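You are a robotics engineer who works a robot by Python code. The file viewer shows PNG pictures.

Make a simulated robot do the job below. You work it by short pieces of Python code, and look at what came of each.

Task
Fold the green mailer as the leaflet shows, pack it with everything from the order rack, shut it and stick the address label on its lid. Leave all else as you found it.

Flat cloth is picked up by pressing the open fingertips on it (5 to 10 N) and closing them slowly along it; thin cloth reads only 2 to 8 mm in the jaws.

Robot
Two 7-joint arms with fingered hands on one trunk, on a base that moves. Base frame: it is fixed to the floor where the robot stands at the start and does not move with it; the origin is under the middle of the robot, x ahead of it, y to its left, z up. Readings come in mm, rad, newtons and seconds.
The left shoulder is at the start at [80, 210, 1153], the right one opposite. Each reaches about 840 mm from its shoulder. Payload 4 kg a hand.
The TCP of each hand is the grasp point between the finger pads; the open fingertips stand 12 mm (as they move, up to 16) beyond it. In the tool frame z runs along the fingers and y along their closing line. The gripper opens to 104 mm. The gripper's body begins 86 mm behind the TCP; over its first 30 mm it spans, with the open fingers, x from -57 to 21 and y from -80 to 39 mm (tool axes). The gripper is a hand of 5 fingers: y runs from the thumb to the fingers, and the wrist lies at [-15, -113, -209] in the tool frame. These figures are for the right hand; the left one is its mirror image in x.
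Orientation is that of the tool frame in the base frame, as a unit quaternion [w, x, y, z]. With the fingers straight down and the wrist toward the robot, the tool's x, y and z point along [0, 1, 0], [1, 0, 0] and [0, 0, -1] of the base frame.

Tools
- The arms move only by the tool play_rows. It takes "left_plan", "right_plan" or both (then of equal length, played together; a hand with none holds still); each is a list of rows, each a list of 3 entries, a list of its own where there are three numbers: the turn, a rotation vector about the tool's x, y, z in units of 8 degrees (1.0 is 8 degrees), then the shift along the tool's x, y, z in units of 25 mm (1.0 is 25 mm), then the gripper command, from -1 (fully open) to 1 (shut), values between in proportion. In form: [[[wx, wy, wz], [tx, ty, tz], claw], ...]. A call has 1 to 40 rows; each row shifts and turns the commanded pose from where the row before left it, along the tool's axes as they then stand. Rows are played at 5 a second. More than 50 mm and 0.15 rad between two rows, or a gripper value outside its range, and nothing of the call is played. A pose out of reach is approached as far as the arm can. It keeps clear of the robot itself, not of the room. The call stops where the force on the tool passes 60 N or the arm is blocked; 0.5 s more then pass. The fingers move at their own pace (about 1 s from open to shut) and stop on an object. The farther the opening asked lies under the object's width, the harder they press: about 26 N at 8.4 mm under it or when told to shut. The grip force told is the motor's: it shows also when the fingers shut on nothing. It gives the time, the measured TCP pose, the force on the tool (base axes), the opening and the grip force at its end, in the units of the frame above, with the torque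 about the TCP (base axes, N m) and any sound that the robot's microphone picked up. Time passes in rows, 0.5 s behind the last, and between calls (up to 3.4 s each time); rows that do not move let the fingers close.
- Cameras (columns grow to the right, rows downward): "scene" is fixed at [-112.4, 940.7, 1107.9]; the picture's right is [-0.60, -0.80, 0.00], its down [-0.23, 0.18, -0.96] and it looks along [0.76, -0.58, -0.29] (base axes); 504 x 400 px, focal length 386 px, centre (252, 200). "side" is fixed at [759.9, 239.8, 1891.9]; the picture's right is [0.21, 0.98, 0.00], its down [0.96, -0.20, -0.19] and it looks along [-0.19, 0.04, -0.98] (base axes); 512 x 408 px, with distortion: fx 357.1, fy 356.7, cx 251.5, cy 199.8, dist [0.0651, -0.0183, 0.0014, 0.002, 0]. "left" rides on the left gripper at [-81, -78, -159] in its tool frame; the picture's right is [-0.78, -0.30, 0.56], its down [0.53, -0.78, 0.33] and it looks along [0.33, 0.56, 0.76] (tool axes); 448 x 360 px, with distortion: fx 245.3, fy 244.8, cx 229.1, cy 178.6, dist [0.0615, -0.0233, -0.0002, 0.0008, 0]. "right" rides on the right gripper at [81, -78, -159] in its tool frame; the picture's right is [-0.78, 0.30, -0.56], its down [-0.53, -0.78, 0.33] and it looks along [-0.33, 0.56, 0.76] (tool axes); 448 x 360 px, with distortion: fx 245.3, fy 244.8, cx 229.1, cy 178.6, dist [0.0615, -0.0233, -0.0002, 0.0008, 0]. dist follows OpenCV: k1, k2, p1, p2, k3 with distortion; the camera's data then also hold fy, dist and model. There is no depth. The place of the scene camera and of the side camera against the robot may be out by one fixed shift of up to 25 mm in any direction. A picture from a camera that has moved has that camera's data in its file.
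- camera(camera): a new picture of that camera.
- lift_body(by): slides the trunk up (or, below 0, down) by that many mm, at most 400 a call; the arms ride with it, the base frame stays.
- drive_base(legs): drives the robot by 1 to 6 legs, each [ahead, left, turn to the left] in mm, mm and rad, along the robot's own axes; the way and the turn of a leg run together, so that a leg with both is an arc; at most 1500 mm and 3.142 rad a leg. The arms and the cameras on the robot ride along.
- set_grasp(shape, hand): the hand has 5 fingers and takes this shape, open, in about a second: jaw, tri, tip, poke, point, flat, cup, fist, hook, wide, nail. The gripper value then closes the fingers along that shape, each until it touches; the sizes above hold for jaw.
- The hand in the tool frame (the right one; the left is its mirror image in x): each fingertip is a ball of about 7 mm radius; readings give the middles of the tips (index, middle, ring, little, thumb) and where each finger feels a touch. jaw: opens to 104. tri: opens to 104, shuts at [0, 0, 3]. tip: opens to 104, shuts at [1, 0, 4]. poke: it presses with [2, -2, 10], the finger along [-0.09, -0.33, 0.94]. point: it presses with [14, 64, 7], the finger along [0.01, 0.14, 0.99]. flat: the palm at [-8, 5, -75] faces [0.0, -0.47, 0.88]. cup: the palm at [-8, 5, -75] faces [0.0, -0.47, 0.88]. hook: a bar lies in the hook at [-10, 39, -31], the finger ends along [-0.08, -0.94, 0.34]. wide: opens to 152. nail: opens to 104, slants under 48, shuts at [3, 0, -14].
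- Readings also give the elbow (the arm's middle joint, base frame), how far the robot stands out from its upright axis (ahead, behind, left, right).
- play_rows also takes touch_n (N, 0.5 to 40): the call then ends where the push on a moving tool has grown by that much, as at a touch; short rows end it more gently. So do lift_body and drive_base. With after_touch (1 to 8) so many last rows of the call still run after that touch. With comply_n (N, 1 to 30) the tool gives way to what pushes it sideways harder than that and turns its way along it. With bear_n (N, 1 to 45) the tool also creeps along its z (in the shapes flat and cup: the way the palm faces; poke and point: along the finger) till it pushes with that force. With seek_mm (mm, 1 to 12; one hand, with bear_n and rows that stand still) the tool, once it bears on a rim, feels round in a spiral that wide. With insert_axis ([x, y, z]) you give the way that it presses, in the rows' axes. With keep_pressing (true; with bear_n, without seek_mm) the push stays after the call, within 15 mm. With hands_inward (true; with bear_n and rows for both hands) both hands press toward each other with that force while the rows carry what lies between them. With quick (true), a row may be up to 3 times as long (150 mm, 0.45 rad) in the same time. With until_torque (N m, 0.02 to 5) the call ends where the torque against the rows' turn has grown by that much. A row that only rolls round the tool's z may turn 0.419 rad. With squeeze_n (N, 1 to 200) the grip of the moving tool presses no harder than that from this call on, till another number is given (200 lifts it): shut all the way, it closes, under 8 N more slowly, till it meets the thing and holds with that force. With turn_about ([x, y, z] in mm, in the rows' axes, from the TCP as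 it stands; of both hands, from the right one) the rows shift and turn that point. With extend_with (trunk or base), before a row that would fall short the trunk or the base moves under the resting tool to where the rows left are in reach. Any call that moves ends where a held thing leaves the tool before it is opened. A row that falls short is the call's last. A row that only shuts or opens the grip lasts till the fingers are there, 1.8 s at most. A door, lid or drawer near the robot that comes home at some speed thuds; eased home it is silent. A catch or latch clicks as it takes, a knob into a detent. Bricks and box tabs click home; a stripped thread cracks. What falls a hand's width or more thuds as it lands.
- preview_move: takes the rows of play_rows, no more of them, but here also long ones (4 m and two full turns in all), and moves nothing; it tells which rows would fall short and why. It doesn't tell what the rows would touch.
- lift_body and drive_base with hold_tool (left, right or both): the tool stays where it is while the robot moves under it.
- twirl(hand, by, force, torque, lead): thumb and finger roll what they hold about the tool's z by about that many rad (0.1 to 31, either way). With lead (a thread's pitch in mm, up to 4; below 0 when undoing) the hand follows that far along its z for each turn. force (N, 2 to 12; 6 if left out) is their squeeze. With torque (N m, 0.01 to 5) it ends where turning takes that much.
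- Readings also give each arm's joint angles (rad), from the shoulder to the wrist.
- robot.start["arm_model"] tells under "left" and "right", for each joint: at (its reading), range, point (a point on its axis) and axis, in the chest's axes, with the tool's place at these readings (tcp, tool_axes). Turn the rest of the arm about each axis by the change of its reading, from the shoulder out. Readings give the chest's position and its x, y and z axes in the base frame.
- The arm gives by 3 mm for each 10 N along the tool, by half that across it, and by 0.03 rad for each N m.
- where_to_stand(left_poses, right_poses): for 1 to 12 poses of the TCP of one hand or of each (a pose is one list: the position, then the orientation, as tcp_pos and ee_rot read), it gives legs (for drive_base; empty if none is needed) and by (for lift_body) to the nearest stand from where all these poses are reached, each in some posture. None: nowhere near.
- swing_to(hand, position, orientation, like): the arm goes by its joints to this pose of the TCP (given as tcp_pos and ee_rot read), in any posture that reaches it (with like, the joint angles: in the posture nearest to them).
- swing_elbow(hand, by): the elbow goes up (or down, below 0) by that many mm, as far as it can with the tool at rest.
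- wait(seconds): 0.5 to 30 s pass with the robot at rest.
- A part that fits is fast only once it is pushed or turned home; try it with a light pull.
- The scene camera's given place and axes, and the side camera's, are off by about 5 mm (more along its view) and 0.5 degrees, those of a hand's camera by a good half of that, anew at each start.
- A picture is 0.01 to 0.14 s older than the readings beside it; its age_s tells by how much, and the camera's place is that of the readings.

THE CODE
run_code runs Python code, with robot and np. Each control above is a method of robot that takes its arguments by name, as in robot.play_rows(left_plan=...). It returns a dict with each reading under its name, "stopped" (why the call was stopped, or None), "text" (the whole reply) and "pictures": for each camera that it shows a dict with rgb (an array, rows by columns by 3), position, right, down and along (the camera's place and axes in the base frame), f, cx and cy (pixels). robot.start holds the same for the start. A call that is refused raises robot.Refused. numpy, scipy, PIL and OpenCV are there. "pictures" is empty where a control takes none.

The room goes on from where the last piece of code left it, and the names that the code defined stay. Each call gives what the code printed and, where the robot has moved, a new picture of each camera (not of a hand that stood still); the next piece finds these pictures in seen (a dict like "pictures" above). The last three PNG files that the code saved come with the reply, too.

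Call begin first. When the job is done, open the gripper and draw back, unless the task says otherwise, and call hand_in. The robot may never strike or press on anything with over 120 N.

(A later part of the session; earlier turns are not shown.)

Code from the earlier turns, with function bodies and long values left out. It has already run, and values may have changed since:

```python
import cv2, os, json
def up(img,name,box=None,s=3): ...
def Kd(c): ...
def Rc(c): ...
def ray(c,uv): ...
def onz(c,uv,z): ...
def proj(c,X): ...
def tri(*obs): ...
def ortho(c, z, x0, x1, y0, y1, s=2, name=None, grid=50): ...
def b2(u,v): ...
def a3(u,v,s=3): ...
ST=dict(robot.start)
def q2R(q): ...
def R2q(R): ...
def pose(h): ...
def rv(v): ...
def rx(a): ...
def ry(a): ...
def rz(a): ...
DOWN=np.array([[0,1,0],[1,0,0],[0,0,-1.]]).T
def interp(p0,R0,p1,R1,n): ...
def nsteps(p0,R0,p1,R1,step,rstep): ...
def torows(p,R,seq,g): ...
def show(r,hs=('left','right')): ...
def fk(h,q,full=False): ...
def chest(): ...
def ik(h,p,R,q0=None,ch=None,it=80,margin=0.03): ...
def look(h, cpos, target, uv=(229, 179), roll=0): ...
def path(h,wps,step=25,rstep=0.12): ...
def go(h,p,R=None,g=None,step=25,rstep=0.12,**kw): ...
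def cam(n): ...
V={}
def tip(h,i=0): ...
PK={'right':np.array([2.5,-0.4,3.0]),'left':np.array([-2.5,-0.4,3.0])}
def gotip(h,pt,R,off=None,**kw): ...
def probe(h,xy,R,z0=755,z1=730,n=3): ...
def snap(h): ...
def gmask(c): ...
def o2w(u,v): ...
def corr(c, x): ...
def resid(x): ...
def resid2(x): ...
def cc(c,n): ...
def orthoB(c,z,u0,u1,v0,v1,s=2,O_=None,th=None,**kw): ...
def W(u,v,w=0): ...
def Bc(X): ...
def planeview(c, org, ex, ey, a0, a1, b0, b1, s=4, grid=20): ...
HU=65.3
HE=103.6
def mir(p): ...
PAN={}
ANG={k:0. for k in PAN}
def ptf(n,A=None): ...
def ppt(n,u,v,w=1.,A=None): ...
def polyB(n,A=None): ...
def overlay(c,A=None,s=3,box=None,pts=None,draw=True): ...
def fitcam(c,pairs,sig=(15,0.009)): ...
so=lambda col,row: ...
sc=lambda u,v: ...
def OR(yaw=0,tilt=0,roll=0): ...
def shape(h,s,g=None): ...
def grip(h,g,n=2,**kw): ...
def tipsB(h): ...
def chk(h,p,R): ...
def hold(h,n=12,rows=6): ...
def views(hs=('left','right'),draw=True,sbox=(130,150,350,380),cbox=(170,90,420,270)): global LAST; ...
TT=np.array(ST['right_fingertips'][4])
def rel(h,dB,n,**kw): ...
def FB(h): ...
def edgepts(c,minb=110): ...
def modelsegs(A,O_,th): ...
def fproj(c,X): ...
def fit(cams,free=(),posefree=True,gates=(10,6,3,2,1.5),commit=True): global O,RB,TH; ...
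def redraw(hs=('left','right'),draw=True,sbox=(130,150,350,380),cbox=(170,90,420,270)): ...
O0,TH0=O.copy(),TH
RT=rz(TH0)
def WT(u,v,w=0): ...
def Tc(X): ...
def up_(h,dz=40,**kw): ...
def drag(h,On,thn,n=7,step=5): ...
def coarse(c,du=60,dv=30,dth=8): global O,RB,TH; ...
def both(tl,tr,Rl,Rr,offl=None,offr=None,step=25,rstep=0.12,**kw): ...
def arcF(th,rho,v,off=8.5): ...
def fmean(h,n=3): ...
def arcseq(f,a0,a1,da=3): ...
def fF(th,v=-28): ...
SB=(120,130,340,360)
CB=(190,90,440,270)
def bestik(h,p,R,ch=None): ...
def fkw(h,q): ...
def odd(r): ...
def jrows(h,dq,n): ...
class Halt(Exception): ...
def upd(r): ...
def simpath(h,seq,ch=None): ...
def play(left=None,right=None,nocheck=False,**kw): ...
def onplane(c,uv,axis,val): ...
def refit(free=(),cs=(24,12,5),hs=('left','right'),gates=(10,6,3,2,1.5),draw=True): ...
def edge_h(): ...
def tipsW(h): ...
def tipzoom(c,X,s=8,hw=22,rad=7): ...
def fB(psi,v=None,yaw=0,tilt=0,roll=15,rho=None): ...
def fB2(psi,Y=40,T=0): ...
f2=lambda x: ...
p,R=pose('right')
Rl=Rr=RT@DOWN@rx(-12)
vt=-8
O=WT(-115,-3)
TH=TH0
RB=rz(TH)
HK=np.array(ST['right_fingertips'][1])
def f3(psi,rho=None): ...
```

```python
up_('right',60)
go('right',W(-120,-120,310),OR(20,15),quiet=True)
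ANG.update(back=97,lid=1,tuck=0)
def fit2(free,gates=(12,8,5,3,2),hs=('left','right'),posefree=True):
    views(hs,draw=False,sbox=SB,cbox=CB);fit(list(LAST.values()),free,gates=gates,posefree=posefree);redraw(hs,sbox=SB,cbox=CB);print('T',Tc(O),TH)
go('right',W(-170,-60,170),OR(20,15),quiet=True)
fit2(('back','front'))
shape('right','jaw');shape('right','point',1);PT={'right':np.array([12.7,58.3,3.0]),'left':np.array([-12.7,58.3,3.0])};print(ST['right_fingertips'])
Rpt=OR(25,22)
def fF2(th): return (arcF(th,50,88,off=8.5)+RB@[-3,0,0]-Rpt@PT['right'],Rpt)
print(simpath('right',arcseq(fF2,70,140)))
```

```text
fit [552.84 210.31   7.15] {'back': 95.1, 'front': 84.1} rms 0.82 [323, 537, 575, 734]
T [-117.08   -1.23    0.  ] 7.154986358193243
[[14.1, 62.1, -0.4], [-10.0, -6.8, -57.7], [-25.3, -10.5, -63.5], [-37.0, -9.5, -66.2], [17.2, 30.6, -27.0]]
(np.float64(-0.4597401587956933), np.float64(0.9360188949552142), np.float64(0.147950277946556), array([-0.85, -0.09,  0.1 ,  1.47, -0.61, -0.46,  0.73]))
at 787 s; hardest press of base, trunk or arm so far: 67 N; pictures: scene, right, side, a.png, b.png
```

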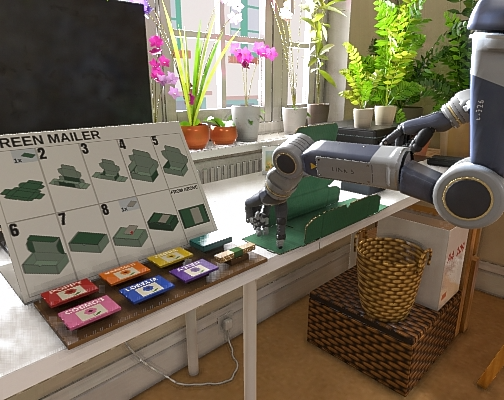

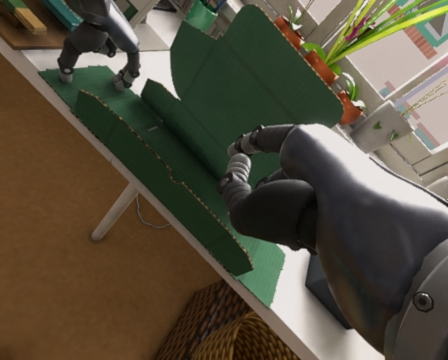

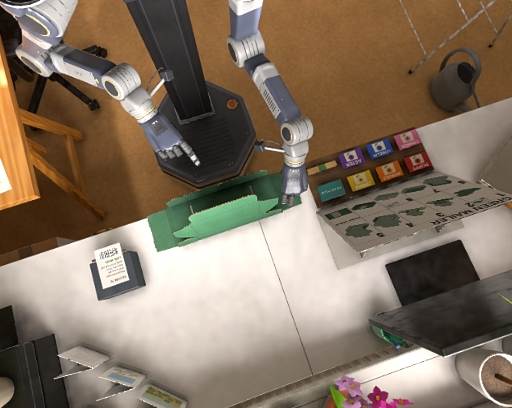

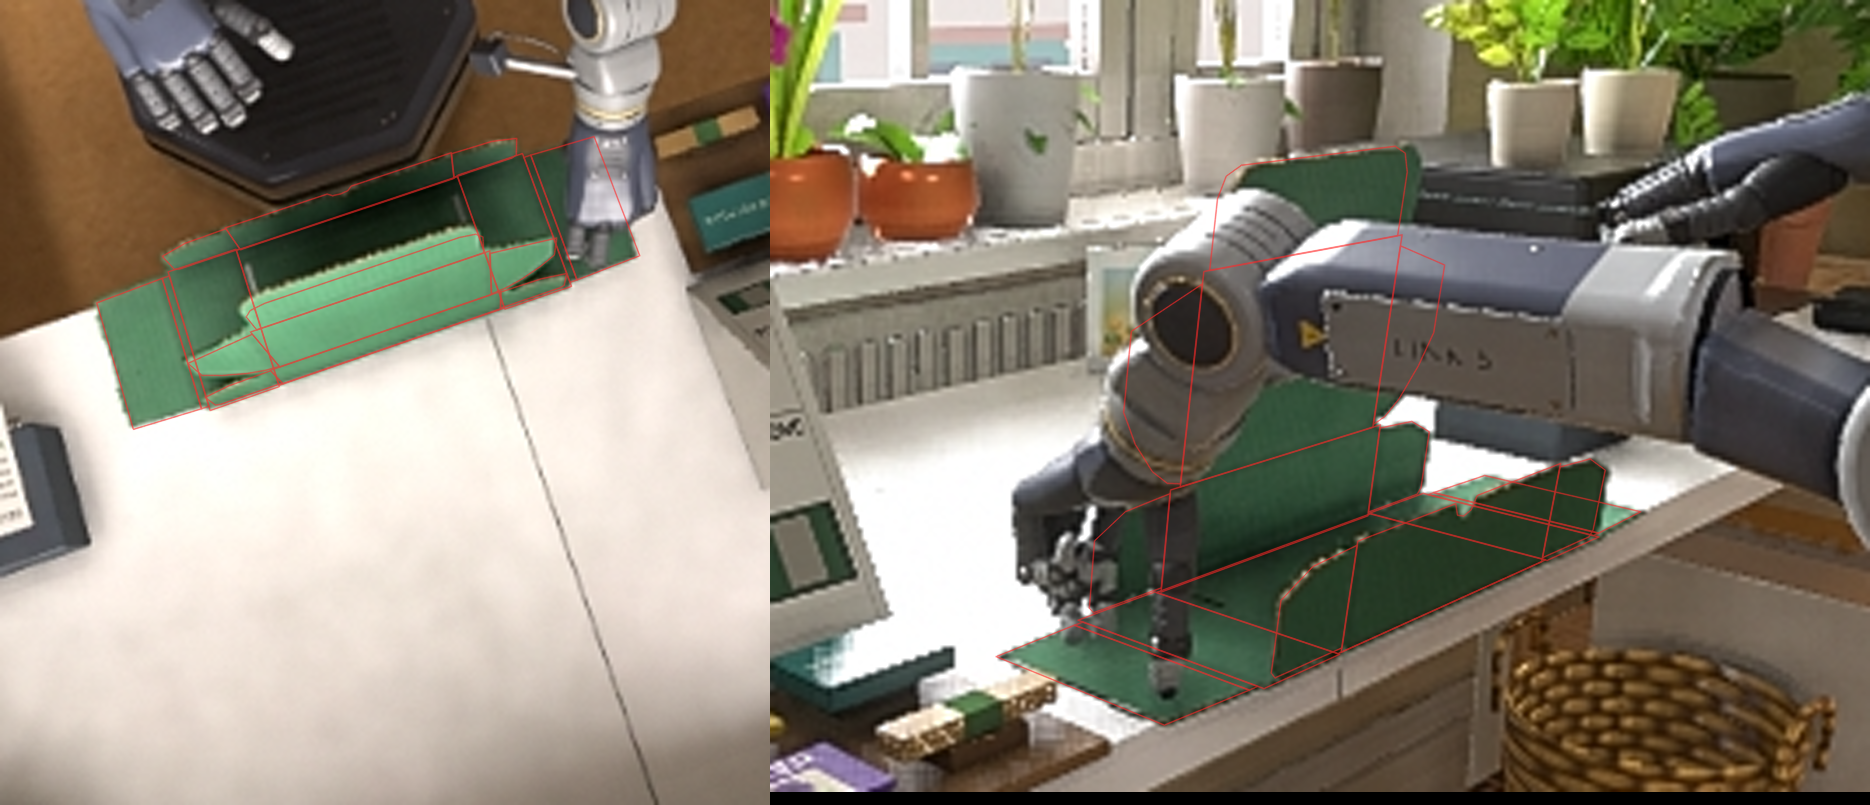

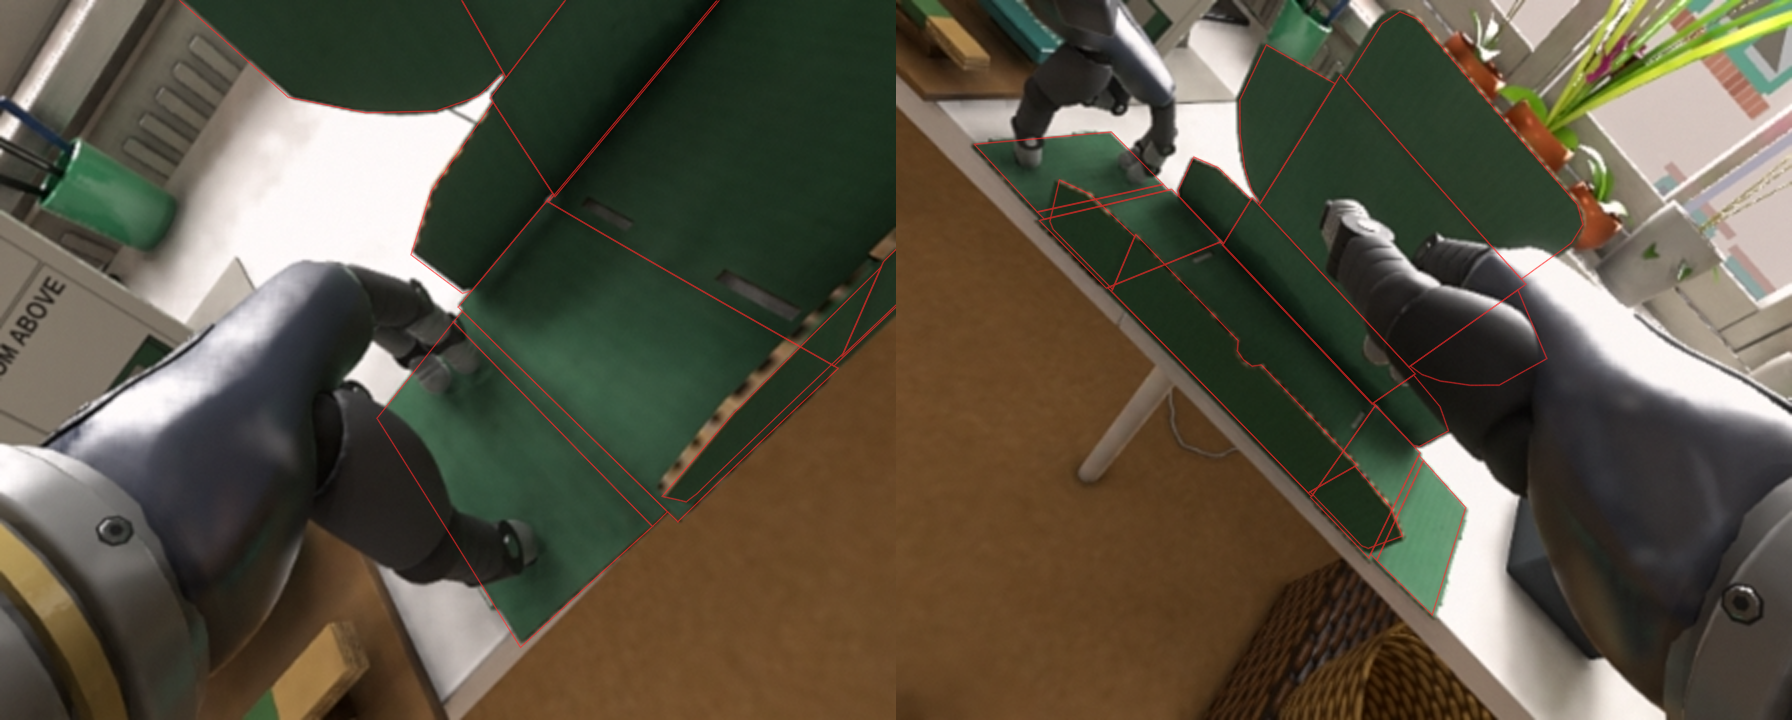

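```python
go('right',fF2(60)[0]+[0,0,70],Rpt,quiet=True)
go('right',*fF2(66),quiet=True,step=10)
r=play(right=arcseq(fF2,66,137,6),quiet=True);print(ST.get('right_touch'),FB('right'),tipsB('right')[0])
ANG['front']=137;fit2(('front',))
r=play(right=arcseq(fF2,137,70,8),quiet=True);print(ST.get('right_touch'))
go('right',W(-170,-60,170),OR(20,15),quiet=True)
ANG['front']=93;fit2(('back','front'))
```

```text
[[9.1, 67.4, 6.3], None, None, None, None] [-5.67 -0.2   0.6 ] [-38.24  89.71  45.79]
fit [557.25 212.27   8.35] {'front': 128.2} rms 0.88 [372, 527, 552, 626]
T [-112.47    0.17    0.  ] 8.352970697100112
None
fit [558.1  212.04   8.51] {'back': 94.9, 'front': 94.1} rms 0.88 [382, 537, 601, 974]
T [-111.65   -0.16    0.  ] 8.509875101195965
at 798 s; hardest press of base, trunk or arm so far: 67 N; pictures: scene, right, side, a.png, b.png
```

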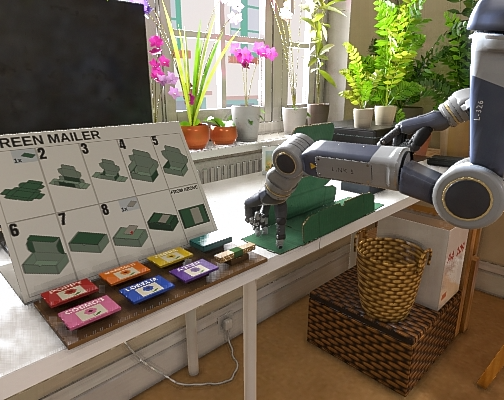

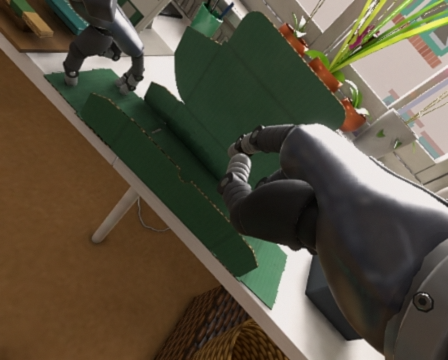

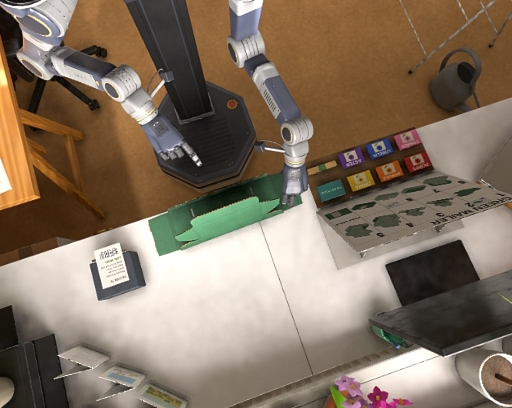

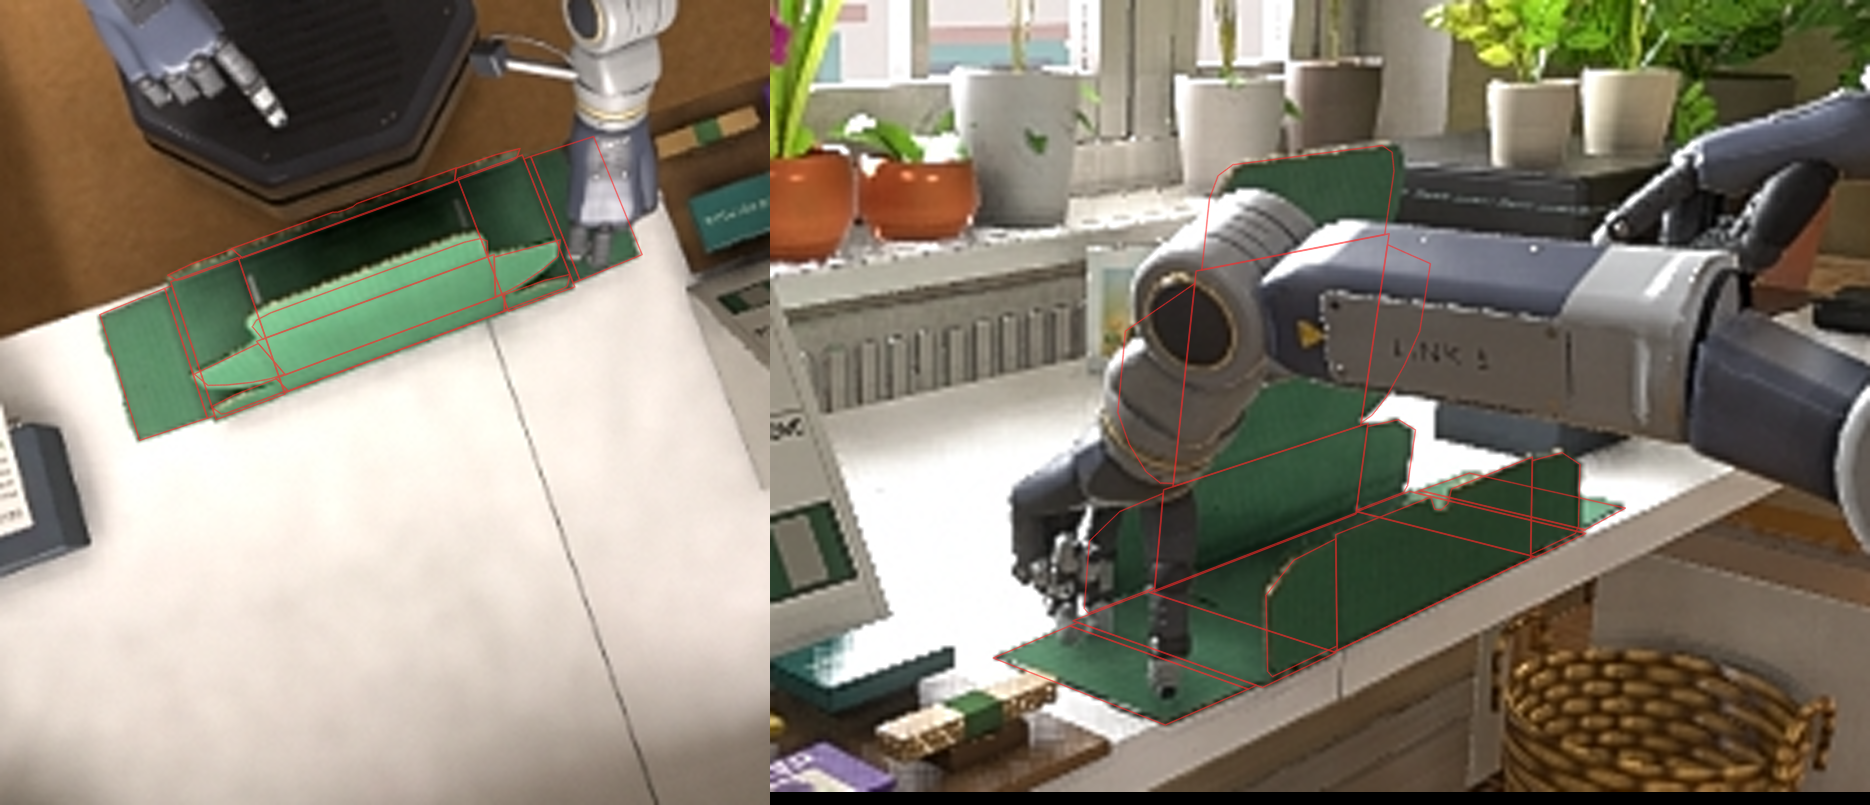

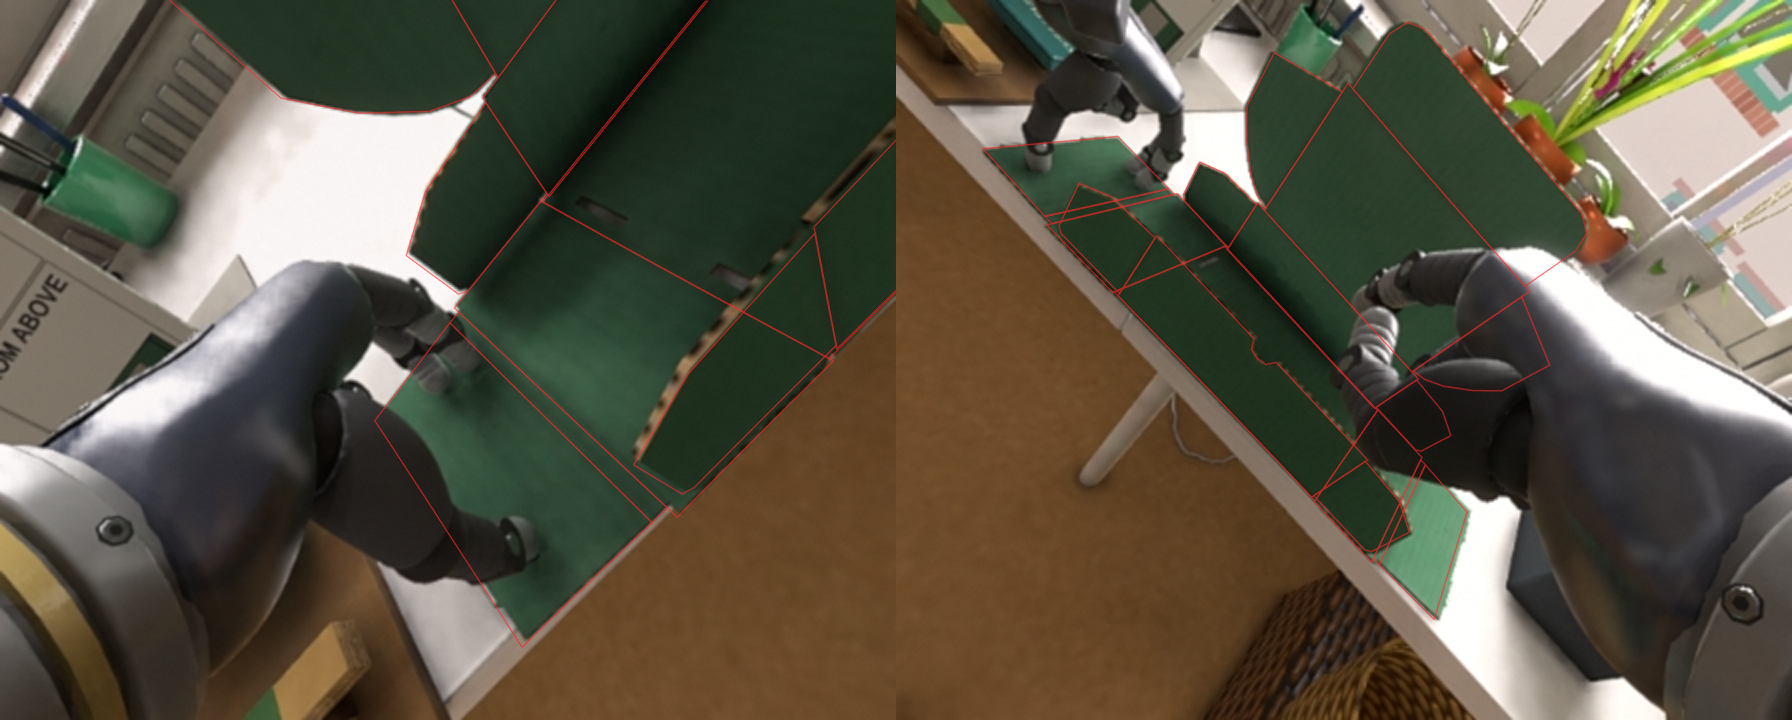

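```python
def hand_spheres(sh,g=1.0):
    S_=[]
    def cap(n,a,b,r,r2=None,k=3):
        for t in np.linspace(0,1,k): S_.append((n,np.array(a,float)*(1-t)+np.array(b,float)*t,r if r2 is None else r*(1-t)+r2*t))
    def fing(n,pts,r=7.5):
        for a,b in zip(pts[:-1],pts[1:]): cap(n,a,b,r)
    M=[(7,33,-78),(-11,34,-78),(-28,31,-79),(-45,24,-82)]
    for x in(8,-10,-28,-44):
        cap('palm',(x,28,-80),(x*.9,5,-90),12,14);cap('palm',(x*.9,5,-90),(x*.6-6,-35,-117),14,20)
    cap('cuff',(-15,-52,-130),(-15,-85,-172),35,42);cap('wrist',(-15,-113,-209),(-15,-113,-209),55,k=1)
    cap('cam',(81,-78,-159),(81,-78,-159),25,k=1);cap('cam',(70,-78,-159),(20,-70,-150),12)
    curl=[[(-11,33,-30),(-10,5,-31),(-9,-4,-47)],[(-27,28,-34),(-26,2,-38),(-25,-7,-55)],[(-42,18,-45),(-38,-3,-47),(-37,-8,-62)]]
    a=(1-g)*26+7;tb=(5,-25,-88)
    def thumb(m,i,t,b=tb): cap('thumbbase',b,m,14,13);cap('thumb',m,i,11,9);cap('thumbtip',i,t,8,7)
    if sh in('jaw','tri','tip'):
        xs={'jaw':[6,-11,-28,-43],'tri':[9,-9],'tip':[0]}[sh];zs=[4,4,0,-12]
        for i,x in enumerate(xs):
            e=max(0,1-(a-20)/40.);fing('f%d'%i,[M[i],((x+M[i][0])/2,a*.75+22,-33+min(0,zs[i])*.6),(x,a+10*e+1,zs[i]-13-6*(1-e))]);cap('tip%d'%i,(x,a+10*e+1,zs[i]-13-6*(1-e)),(x,a,zs[i]),7)
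        for i in range(len(xs),4): fing('f%d'%i,[M[i]]+curl[i-1])
        thumb((3,-(a*.55+21),-50),(1,-(a+9),-15),(0,-a,3))
    elif sh=='nail':
        fing('f0',[M[0],(4,a+31,-37),(2,a+18,-17)]);cap('tip0',(2,a+18,-17),(1,a,-13.5),7)
        for i in(1,2,3): fing('f%d'%i,[M[i]]+curl[i-1])
        thumb((3,-(a*.4+32),-52),(2,-(a+22),-19),(1,-a,-15))
    elif sh=='poke':
        fing('f0',[M[0],(4,18,-34),(3,7,-10)]);cap('tip0',(3,7,-10),(2.5,0,3),7)
        for i in(1,2,3): fing('f%d'%i,[M[i]]+curl[i-1])
        thumb((3,-39,-51),(5,-19,-25),(6,-3,-41))
    elif sh=='point':
        fing('f0',[M[0],(10,56,-38),(12,63,-16)]);cap('tip0',(12,63,-16),(13.5,61,1),7)
        for i in(1,2,3): fing('f%d'%i,[M[i]]+[np.array(c)+[0,-6,-3] for c in curl[i-1]])
        thumb((10,-10,-48),(16,12,-27),(18,31,-27))
    elif sh=='hook':
        for i,t in enumerate([(8,35,-15),(-11,39,-9),(-28,33,-15),(-47,24,-29)]):
            t=np.array(t,float);fing('f%d'%i,[M[i],t+[0,27,-32],t+[0,17,-6]]);cap('tip%d'%i,t+[0,17,-6],t,7)
        thumb((30,5,-68),(42,30,-52),(50,49,-42),(12,-25,-90))
    elif sh=='flat':
        for i,t in enumerate([(11,93,-20),(-11,106,-19),(-34,97,-23),(-54,73,-34)]):
            t=np.array(t,float);cap('f%d'%i,M[i],t*.8+np.array(M[i])*.2,8,k=5);cap('tip%d'%i,t*.8+np.array(M[i])*.2,t,7)
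        thumb((28,8,-68),(36,35,-55),(42,55,-46),(12,-25,-90))
    return [s[0] for s in S_],np.array([s[1] for s in S_]),np.array([s[2] for s in S_])
def distpoly(X,n,A=None):
    R,t=ptf(n,A);q=(X-t)@R;p=np.array(PAN[n][3],float);a=p;b=np.roll(p,-1,0);d=b-a
    tt=np.clip(((q[:,None,:2]-a)*d).sum(2)/(d*d).sum(1),0,1);e=np.linalg.norm(q[:,None,:2]-(a+tt[...,None]*d),axis=2).min(1)
    from_in=np.array([cv2.pointPolygonTest(p.astype(np.float32),(float(x),float(y)),False)>0 for x,y in q[:,:2]])
    return np.hypot(np.where(from_in,0,e),np.maximum(np.abs(q[:,2]-1.4)-1.4,0))
def boxd(X,lo,hi): return np.linalg.norm(np.maximum(np.maximum(np.array(lo)-X,X-np.array(hi)),0),axis=1)
def leafd(X):
    n=np.array([-280,0,150.]);n/=np.linalg.norm(n);s=np.array([150,0,280.]);s/=np.linalg.norm(s);q=X-[-35,265,5]
    return np.linalg.norm(np.c_[np.maximum(q@n,0),np.maximum(-q[:,1],0),np.maximum(q@s-330,0)+np.maximum(X[:,0]-180,0)],axis=1)
OBS={'table':lambda X:boxd(X,[-176,-1200,-30],[450,1200,0]),'label':lambda X:boxd(X,[-135,-460,0],[20,-305,78]),'rack':lambda X:boxd(X,[-178,270,0],[-30,690,48]),'leaflet':leafd}
def clear(h,sh,seq,g=1.0,As=None,lim=6,skip=()):
    nm,C,r=hand_spheres(sh,g)
    if h=='left': C=C*[-1,1,1]
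    best={}
    for k,(p,R) in enumerate(seq):
        Xw=p+C@R.T;A=As[k] if As is not None else None
        ds={n:distpoly(Bc(Xw),n,A)-r for n in PAN};ds.update({n:f(Tc(Xw))-r for n,f in OBS.items()})
        for n,d in ds.items():
            for i in np.nonzero(d<lim)[0]:
                key=(nm[i],n)
                if key not in skip and(key not in best or d[i]<best[key][0]): best[key]=(round(float(d[i]),1),k)
    return best
sc_=LAST['scene'];sd_=LAST['side']
for a,b in(((341,190),(96,291)),((341,170),(98,300))): pass
print('label holder',[Tc(onz(sc_,sc(*uv),734.4)) for uv in((1060,208),(1250,245),(1372,203))])
def earpose(h,e,phi,rho,w,yaw,tilt,roll=0,off=8.5):
    sv=1 if e[-1]=='L' else -1;su=-1 if e[3]=='F' else 1;t=np.radians(phi)
    d=np.array([-su*np.sin(t),sv*np.cos(t)]);n=np.array([su*np.cos(t),sv*np.sin(t)])
    uv=np.array([su*HU,sv*HE])+rho*d+off*n;R=OR(-sv*yaw,tilt,-sv*roll)
    return (W(uv[0]-2.5,uv[1],w)-R@PT[h],R)
PT={'right':np.array([13.5,61,1.0]),'left':np.array([-13.5,61,1.0])}
def fEB(h,phi): return earpose(h,'earB'+h[0].upper(),phi,np.interp(phi,[0,60],[50,44]),np.interp(phi,[0,60,100],[36,40,44]),np.interp(phi,[0,40,120],[92,85,45]),np.interp(phi,[0,90],[30,22]))
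def fEF(h,phi): return earpose(h,'earF'+h[0].upper(),phi,44,np.interp(phi,[0,60,100],[36,40,44]),np.interp(phi,[0,60,130],[45,70,90]),np.interp(phi,[0,90,130],[20,22,12]))
ANG.update(back=92,front=92)
ph=np.arange(-20,141,10)
for h in('right','left'):
    s=h[0].upper()
    print(h,'B',clear(h,'point',[fEB(h,a) for a in ph],As=[{**ANG,'earB'+s:max(a,0)} for a in ph]),simpath(h,[fEB(h,a) for a in ph])[:3])
    print(h,'F',clear(h,'point',[fEF(h,a) for a in ph],As=[{**ANG,'earB'+s:92,'earF'+s:max(a,0)} for a in ph]),simpath(h,[fEF(h,a) for a in ph])[:3])
print(clear('left','tri',[(W(-14,45,z),OR(-78,0)) for z in(15,60,100)],g=-0.1,lim=12))
```

```text
label holder [array([  26.9 , -306.16,    0.  ]), array([ -72.05, -313.8 ,    0.  ]), array([ -75.79, -424.04,    0.  ])]
right B {('palm', 'label'): (-2.8, 2), ('cuff', 'label'): (-20.1, 0), ('wrist', 'label'): (-2.1, 2), ('cam', 'label'): (2.1, 2), ('f0', 'earBR'): (1.0, 2), ('tip0', 'earBR'): (-0.8, 2)} (np.float64(-0.6548837012328634), np.float64(0.010000000000000009), np.float64(171.48954298370526))
right F {('tip0', 'earFR'): (-2.6, 16), ('f0', 'earFR'): (-0.9, 16)} (np.float64(1.2533009485486066), np.float64(0.010000000000000009), np.float64(103.26266994729016))
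left B {('palm', 'leaflet'): (-20.0, 0), ('cuff', 'leaflet'): (-26.3, 0), ('wrist', 'leaflet'): (-29.1, 0), ('thumbbase', 'leaflet'): (1.9, 0), ('thumbbase', 'rack'): (1.5, 2), ('f0', 'earBL'): (1.0, 2), ('tip0', 'earBL'): (-0.8, 2), ('f3', 'leaflet'): (4.0, 3)} (np.float64(-0.9557279486866304), np.float64(0.010000000000000002), np.float64(56.83133996986581))
left F {('tip0', 'earFL'): (-2.6, 16), ('f0', 'earFL'): (-0.9, 16)} (np.float64(-1.1427321775823578), np.float64(0.3431973871937004), np.float64(0.09682393814594216))
{('tip0', 'floor'): (1.2, 0), ('tip1', 'floor'): (1.2, 0), ('thumbtip', 'floor'): (2.2, 0), ('tip0', 'table'): (4.0, 0), ('tip1', 'table'): (4.0, 0), ('thumbtip', 'table'): (5.0, 0), ('palm', 'lid'): (8.4, 2), ('palm', 'tuck'): (11.6, 2)}
at 798 s; hardest press of base, trunk or arm so far: 67 N; pictures: none, as the robot has not moved
```

```python
import time
print(ANG); print(O,TH); print(OBS); print(PK,PT,TT,HK)
print(ST.keys())
views([],True)
```

```text
up (img, name, box=None, s=3)
Kd (c)
Rc (c)
ray (c, uv)
onz (c, uv, z)
proj (c, X)
tri (*obs)
ortho (c, z, x0, x1, y0, y1, s=2, name=None, grid=50)
b2 (u, v)
a3 (u, v, s=3)
q2R (q)
R2q (R)
upd (r)
pose (h)
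rv (v)
rx (a)
ry (a)
rz (a)
interp (p0, R0, p1, R1, n)
nsteps (p0, R0, p1, R1, step, rstep)
torows (p, R, seq, g)
show (r, hs=('left', 'right'))
fk (h, q, full=False)
chest ()
ik (h, p, R, q0=None, ch=None, it=80, margin=0.03)
look (h, cpos, target, uv=(229, 179), roll=0)
path (h, wps, step=25, rstep=0.12)
go (h, p, R=None, g=None, step=25, rstep=0.12, **kw)
cam (n)
tip (h, i=0)
gotip (h, pt, R, off=None, **kw)
probe (h, xy, R, z0=755, z1=730, n=3)
snap (h)
views (hs=('left', 'right'), draw=True, sbox=(130, 150, 350, 380), cbox=(170, 90, 420, 270))
least_squares (fun, x0, jac='2-point', bounds=(-inf, inf), method='trf', ftol=1e-08, xtol=1e-08, gtol=1e-08, x_scale=None, loss='linear', f_scale=1.0, diff_step=None, tr_solver=None, tr_options=None, jac_sparsity=None, max_nfev=None, verbose=0, args=(), kwargs=None, callback=None, workers=None)
gmask (c)
o2w (u, v)
corr (c, x)
resid (x)
resid2 (x)
cc (c, n)
orthoB (c, z, u0, u1, v0, v1, s=2, O_=None, th=None, **kw)
W (u, v, w=0)
Bc (X)
planeview (c, org, ex, ey, a0, a1, b0, b1, s=4, grid=20)
mir (p)
f (p)
ptf (n, A=None)
ppt (n, u, v, w=1.0, A=None)
polyB (n, A=None)
overlay (c, A=None, s=3, box=None, pts=None, draw=True)
fitcam (c, pairs, sig=(15, 0.009))
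so (col, row)
sc (u, v)
OR (yaw=0, tilt=0, roll=0)
shape (h, s, g=None)
grip (h, g, n=2, **kw)
tipsB (h)
chk (h, p, R)
hold (h, n=12, rows=6)
rel (h, dB, n, **kw)
FB (h)
edgepts (c, minb=110)
modelsegs (A, O_, th)
fproj (c, X)
fit (cams, free=(), posefree=True, gates=(10, 6, 3, 2, 1.5), commit=True)
redraw (hs=('left', 'right'), draw=True, sbox=(130, 150, 350, 380), cbox=(170, 90, 420, 270))
WT (u, v, w=0)
Tc (X)
up_ (h, dz=40, **kw)
drag (h, On, thn, n=7, step=5)
coarse (c, du=60, dv=30, dth=8)
both (tl, tr, Rl, Rr, offl=None, offr=None, step=25, rstep=0.12, **kw)
arcF (th, rho, v, off=8.5)
fmean (h, n=3)
arcseq (f, a0, a1, da=3)
fF (th, v=-28)
bestik (h, p, R, ch=None)
fB (psi, v=None, yaw=0, tilt=0, roll=15, rho=None)
fkw (h, q)
odd (r)
jrows (h, dq, n)
_upd (r)
simpath (h, seq, ch=None)
_play (left=None, right=None, gl=None, gr=None, quiet=False, base='meas', **kw)
onplane (c, uv, axis, val)
refit (free=(), cs=(24, 12, 5), hs=('left', 'right'), gates=(10, 6, 3, 2, 1.5), draw=True)
edge_h ()
tipsW (h)
tipzoom (c, X, s=8, hw=22, rad=7)
fB2 (psi, Y=40, T=0)
f2 (x)
f3 (psi, rho=None)
fit2 (free, gates=(12, 8, 5, 3, 2), hs=('left', 'right'), posefree=True)
fF2 (th)
hand_spheres (sh, g=1.0)
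distpoly (X, n, A=None)
boxd (X, lo, hi)
leafd (X)
clear (h, sh, seq, g=1.0, As=None, lim=6, skip=())
earpose (h, e, phi, rho, w, yaw, tilt, roll=0, off=8.5)
fEB (h, phi)
fEF (h, phi)
{'floor': 0.0, 'front': 92, 'back': 92, 'lid': 1, 'tuck': 0, 'earFL': 0.0, 'earBL': 0.0, 'sideL': 0.0, 'rollL': 0.0, 'inL': 0.0, 'dustL': 0.0, 'earFR': 0.0, 'earBR': 0.0, 'sideR': 0.0, 'rollR': 0.0, 'inR': 0.0, 'dustR': 0.0}
[558.1  212.04 734.4 ] 8.509875101195965
{'table': <function <lambda> at 0x7f1759a1f240>, 'label': <function <lambda> at 0x7f1759a1f4c0>, 'rack': <function <lambda> at 0x7f1759a1fc40>, 'leaflet': <function leafd at 0x7f1759a1ede0>}
{'right': array([ 2.5, -0.4,  3. ]), 'left': array([-2.5, -0.4,  3. ])} {'right': array([13.5, 61. ,  1. ]), 'left': array([-13.5,  61. ,   1. ])} [  1.3 -29.9 -15.1] [ -9.9  38.9 -10.2]
dict_keys(['stopped', 'text', 't', 'left_tcp_pos', 'left_ee_rot', 'left_force', 'left_torque', 'left_width', 'left_finger_force', 'left_shape', 'left_fingertips', 'left_joint angles', 'left_elbow', 'right_tcp_pos', 'right_ee_rot', 'right_force', 'right_torque', 'right_width', 'right_finger_force', 'right_shape', 'right_fingertips', 'right_joint angles', 'right_elbow', 'trunk travel left (down, up)', 'robot x, y, heading', 'stands out', 'chest position', 'chest axes', 'pictures', 'arm_model', "left joints allow a turn about the tool's z of", "right joints allow a turn about the tool's z of", 'left_mean force', 'right_mean force', 'stopped in row 15 (right hand)', 'stopped in row 16 (right hand)', 'stopped in row 17 (right hand)', 'stopped in row 25 (right hand)', 'stopped in row 24 (right hand)', 'left hand out of reach, approached as far as the arm can', 'left_still pressing with', 'stopped in row 18 (right hand)', 'stopped in row 18 (left hand)', 'stopped in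 row 13 (right hand)', 'stopped in row 8 (left hand)', 'stopped in row 12 (left hand)', 'stopped in row 8 (right hand)', 'stopped in row 7 (left hand)', 'stopped in row 25 (left hand)', 'stopped in row 10 (right hand)', 'the left forearm leant on something, up to 61 N', 'hardest press of base, trunk or arm so far', 'stops so far', 'stopped in row 19 (left hand)', 'the left forearm leant on something, up to 69 N', 'stopped in row 2 (left hand)', 'the left forearm leant on something, up to 59 N', 'the left forearm leant on something, up to 51 N', 'the left forearm leant on something, up to 35 N', 'the left forearm leant on something, up to 38 N', 'the left forearm leant on something, up to 39 N', 'stopped in row 9 (right hand)', 'stopped in row 5 (right hand)', 'stopped in row 9 (left hand)', 'stopped in row 5 (left hand)', 'left_touch'])
at 798 s; hardest press of base, trunk or arm so far: 67 N; pictures: a.png
```

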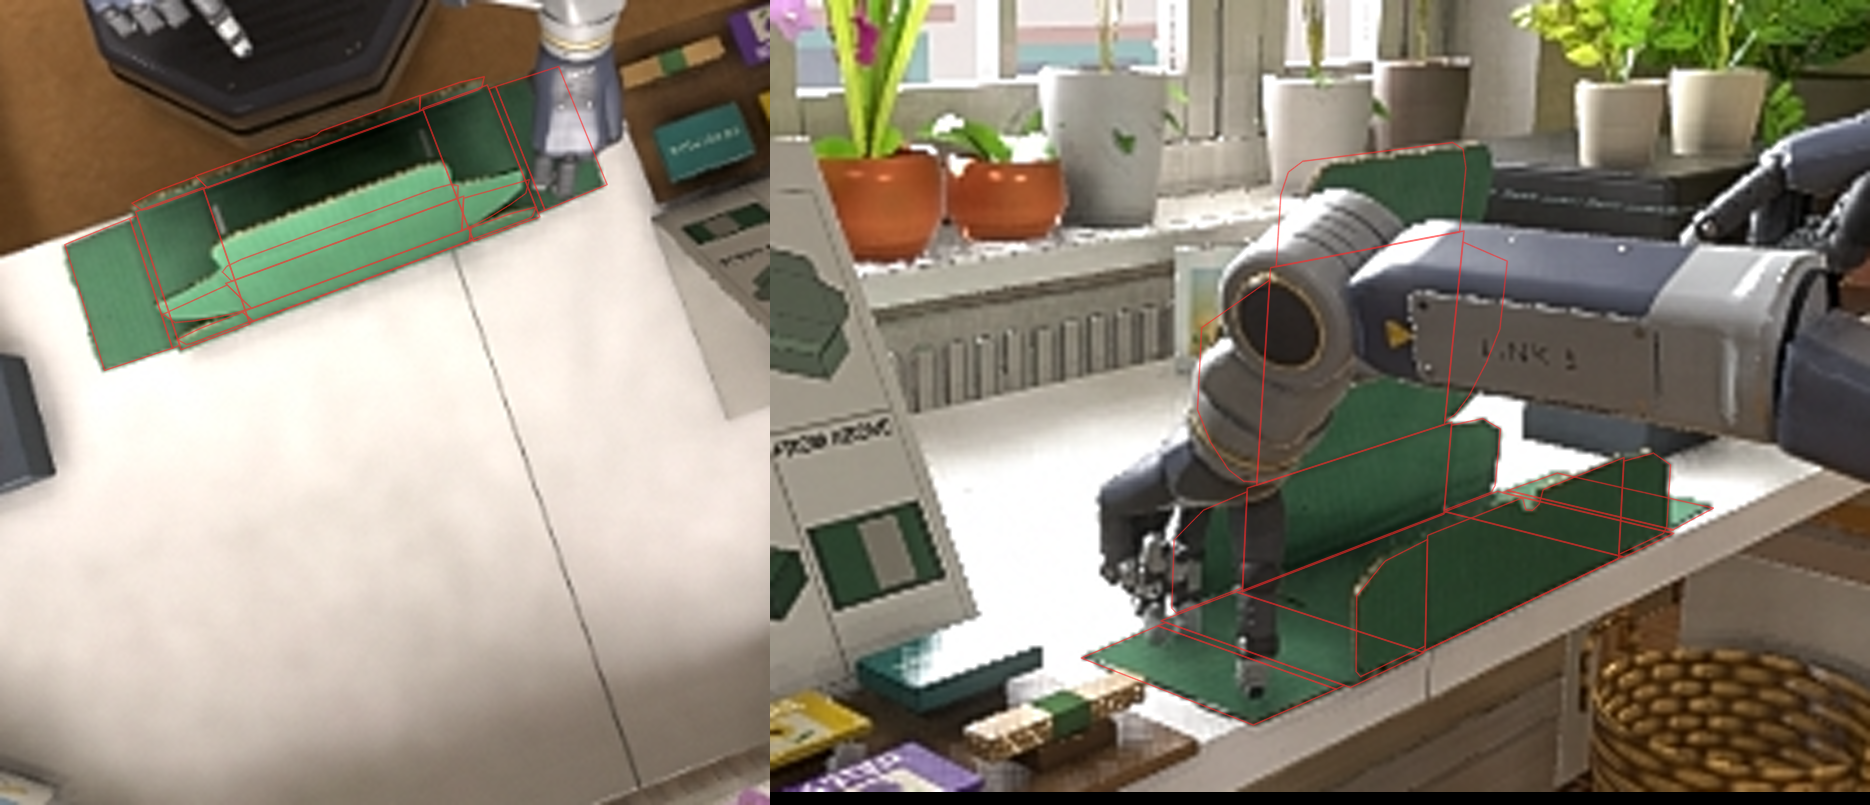

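```python
print(V.keys())
up(V['leaf1']['rgb'],'l1.png',s=3)
up(V['rack0']['rgb'],'l2.png',s=3)
up(V['l2']['rgb'],'l3.png',s=3)
print(ST['text'])
```

```text
dict_keys(['leaf0', 'leaf1', 'rack0', 'home_l', 'l2', 'r2', 'hand_nail_0.3', 'hand_nail_1', 'hand_poke_1', 'hand_tip_0.5', 'hand_point_1', 'hand_jaw_0.5', 'r3'])
t: 798.0
left_tcp_pos: [528.5, 415.3, 749.0]
left_ee_rot: [-0.002, 0.768, 0.641, 0.004]
left_force: [0.0, 1.2, 23.6]
left_still pressing with: 24
left_torque: [0.04, 0.51, 0.14]
left_width: 64.1
left_finger_force: 0.2
left_shape: tri
left_fingertips: [[-9.0, 38.3, 3.9], [9.1, 38.1, 1.5], [25.8, -6.3, -56.4], [36.2, -8.1, -63.0], [-0.4, -42.6, 3.3]]
left_touch: [[-13.5, 41.7, 10.9], [9.3, 37.6, 11.4], -, -, [-5.0, -47.0, 10.9]]
left_joint angles: [-0.068, 0.143, 0.22, 1.433, 0.283, -0.995, -0.55]
left_elbow: [129.4, 367.7, 937.3]
right_tcp_pos: [397.0, 128.8, 906.2]
right_ee_rot: [0.07, 0.505, 0.853, 0.112]
right_force: [0.2, -0.6, -0.9]
right_torque: [-0.01, -0.02, 0.03]
right_width: 96.1
right_finger_force: 0.2
right_shape: point
right_fingertips: [[13.9, 61.8, 0.0], [-10.0, -6.8, -57.7], [-25.3, -10.5, -63.5], [-37.0, -9.5, -66.2], [17.2, 30.6, -27.0]]
right_joint angles: [-0.979, -0.485, 0.286, 2.307, -0.225, -0.997, 0.442]
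right_elbow: [79.8, -184.7, 979.7]
right joints allow a turn about the tool's z of: [1.222, -1.222]
trunk travel left (down, up): [-612.0, 228.0]
robot x, y, heading: [51.9, 152.5, 0.123]
stands out: [576.0, 270.0, 298.0, 410.0]
chest position: [50.9, 150.3, 1237.1]
chest axes: [[0.9925, 0.1224, 0.0008], [-0.1224, 0.9925, 0.001], [-0.0007, -0.0011, 1.0]]
hardest press of base, trunk or arm so far: 67 N
stops so far: 5
at 798 s; hardest press of base, trunk or arm so far: 67 N; pictures: l1.png, l2.png, l3.png
```

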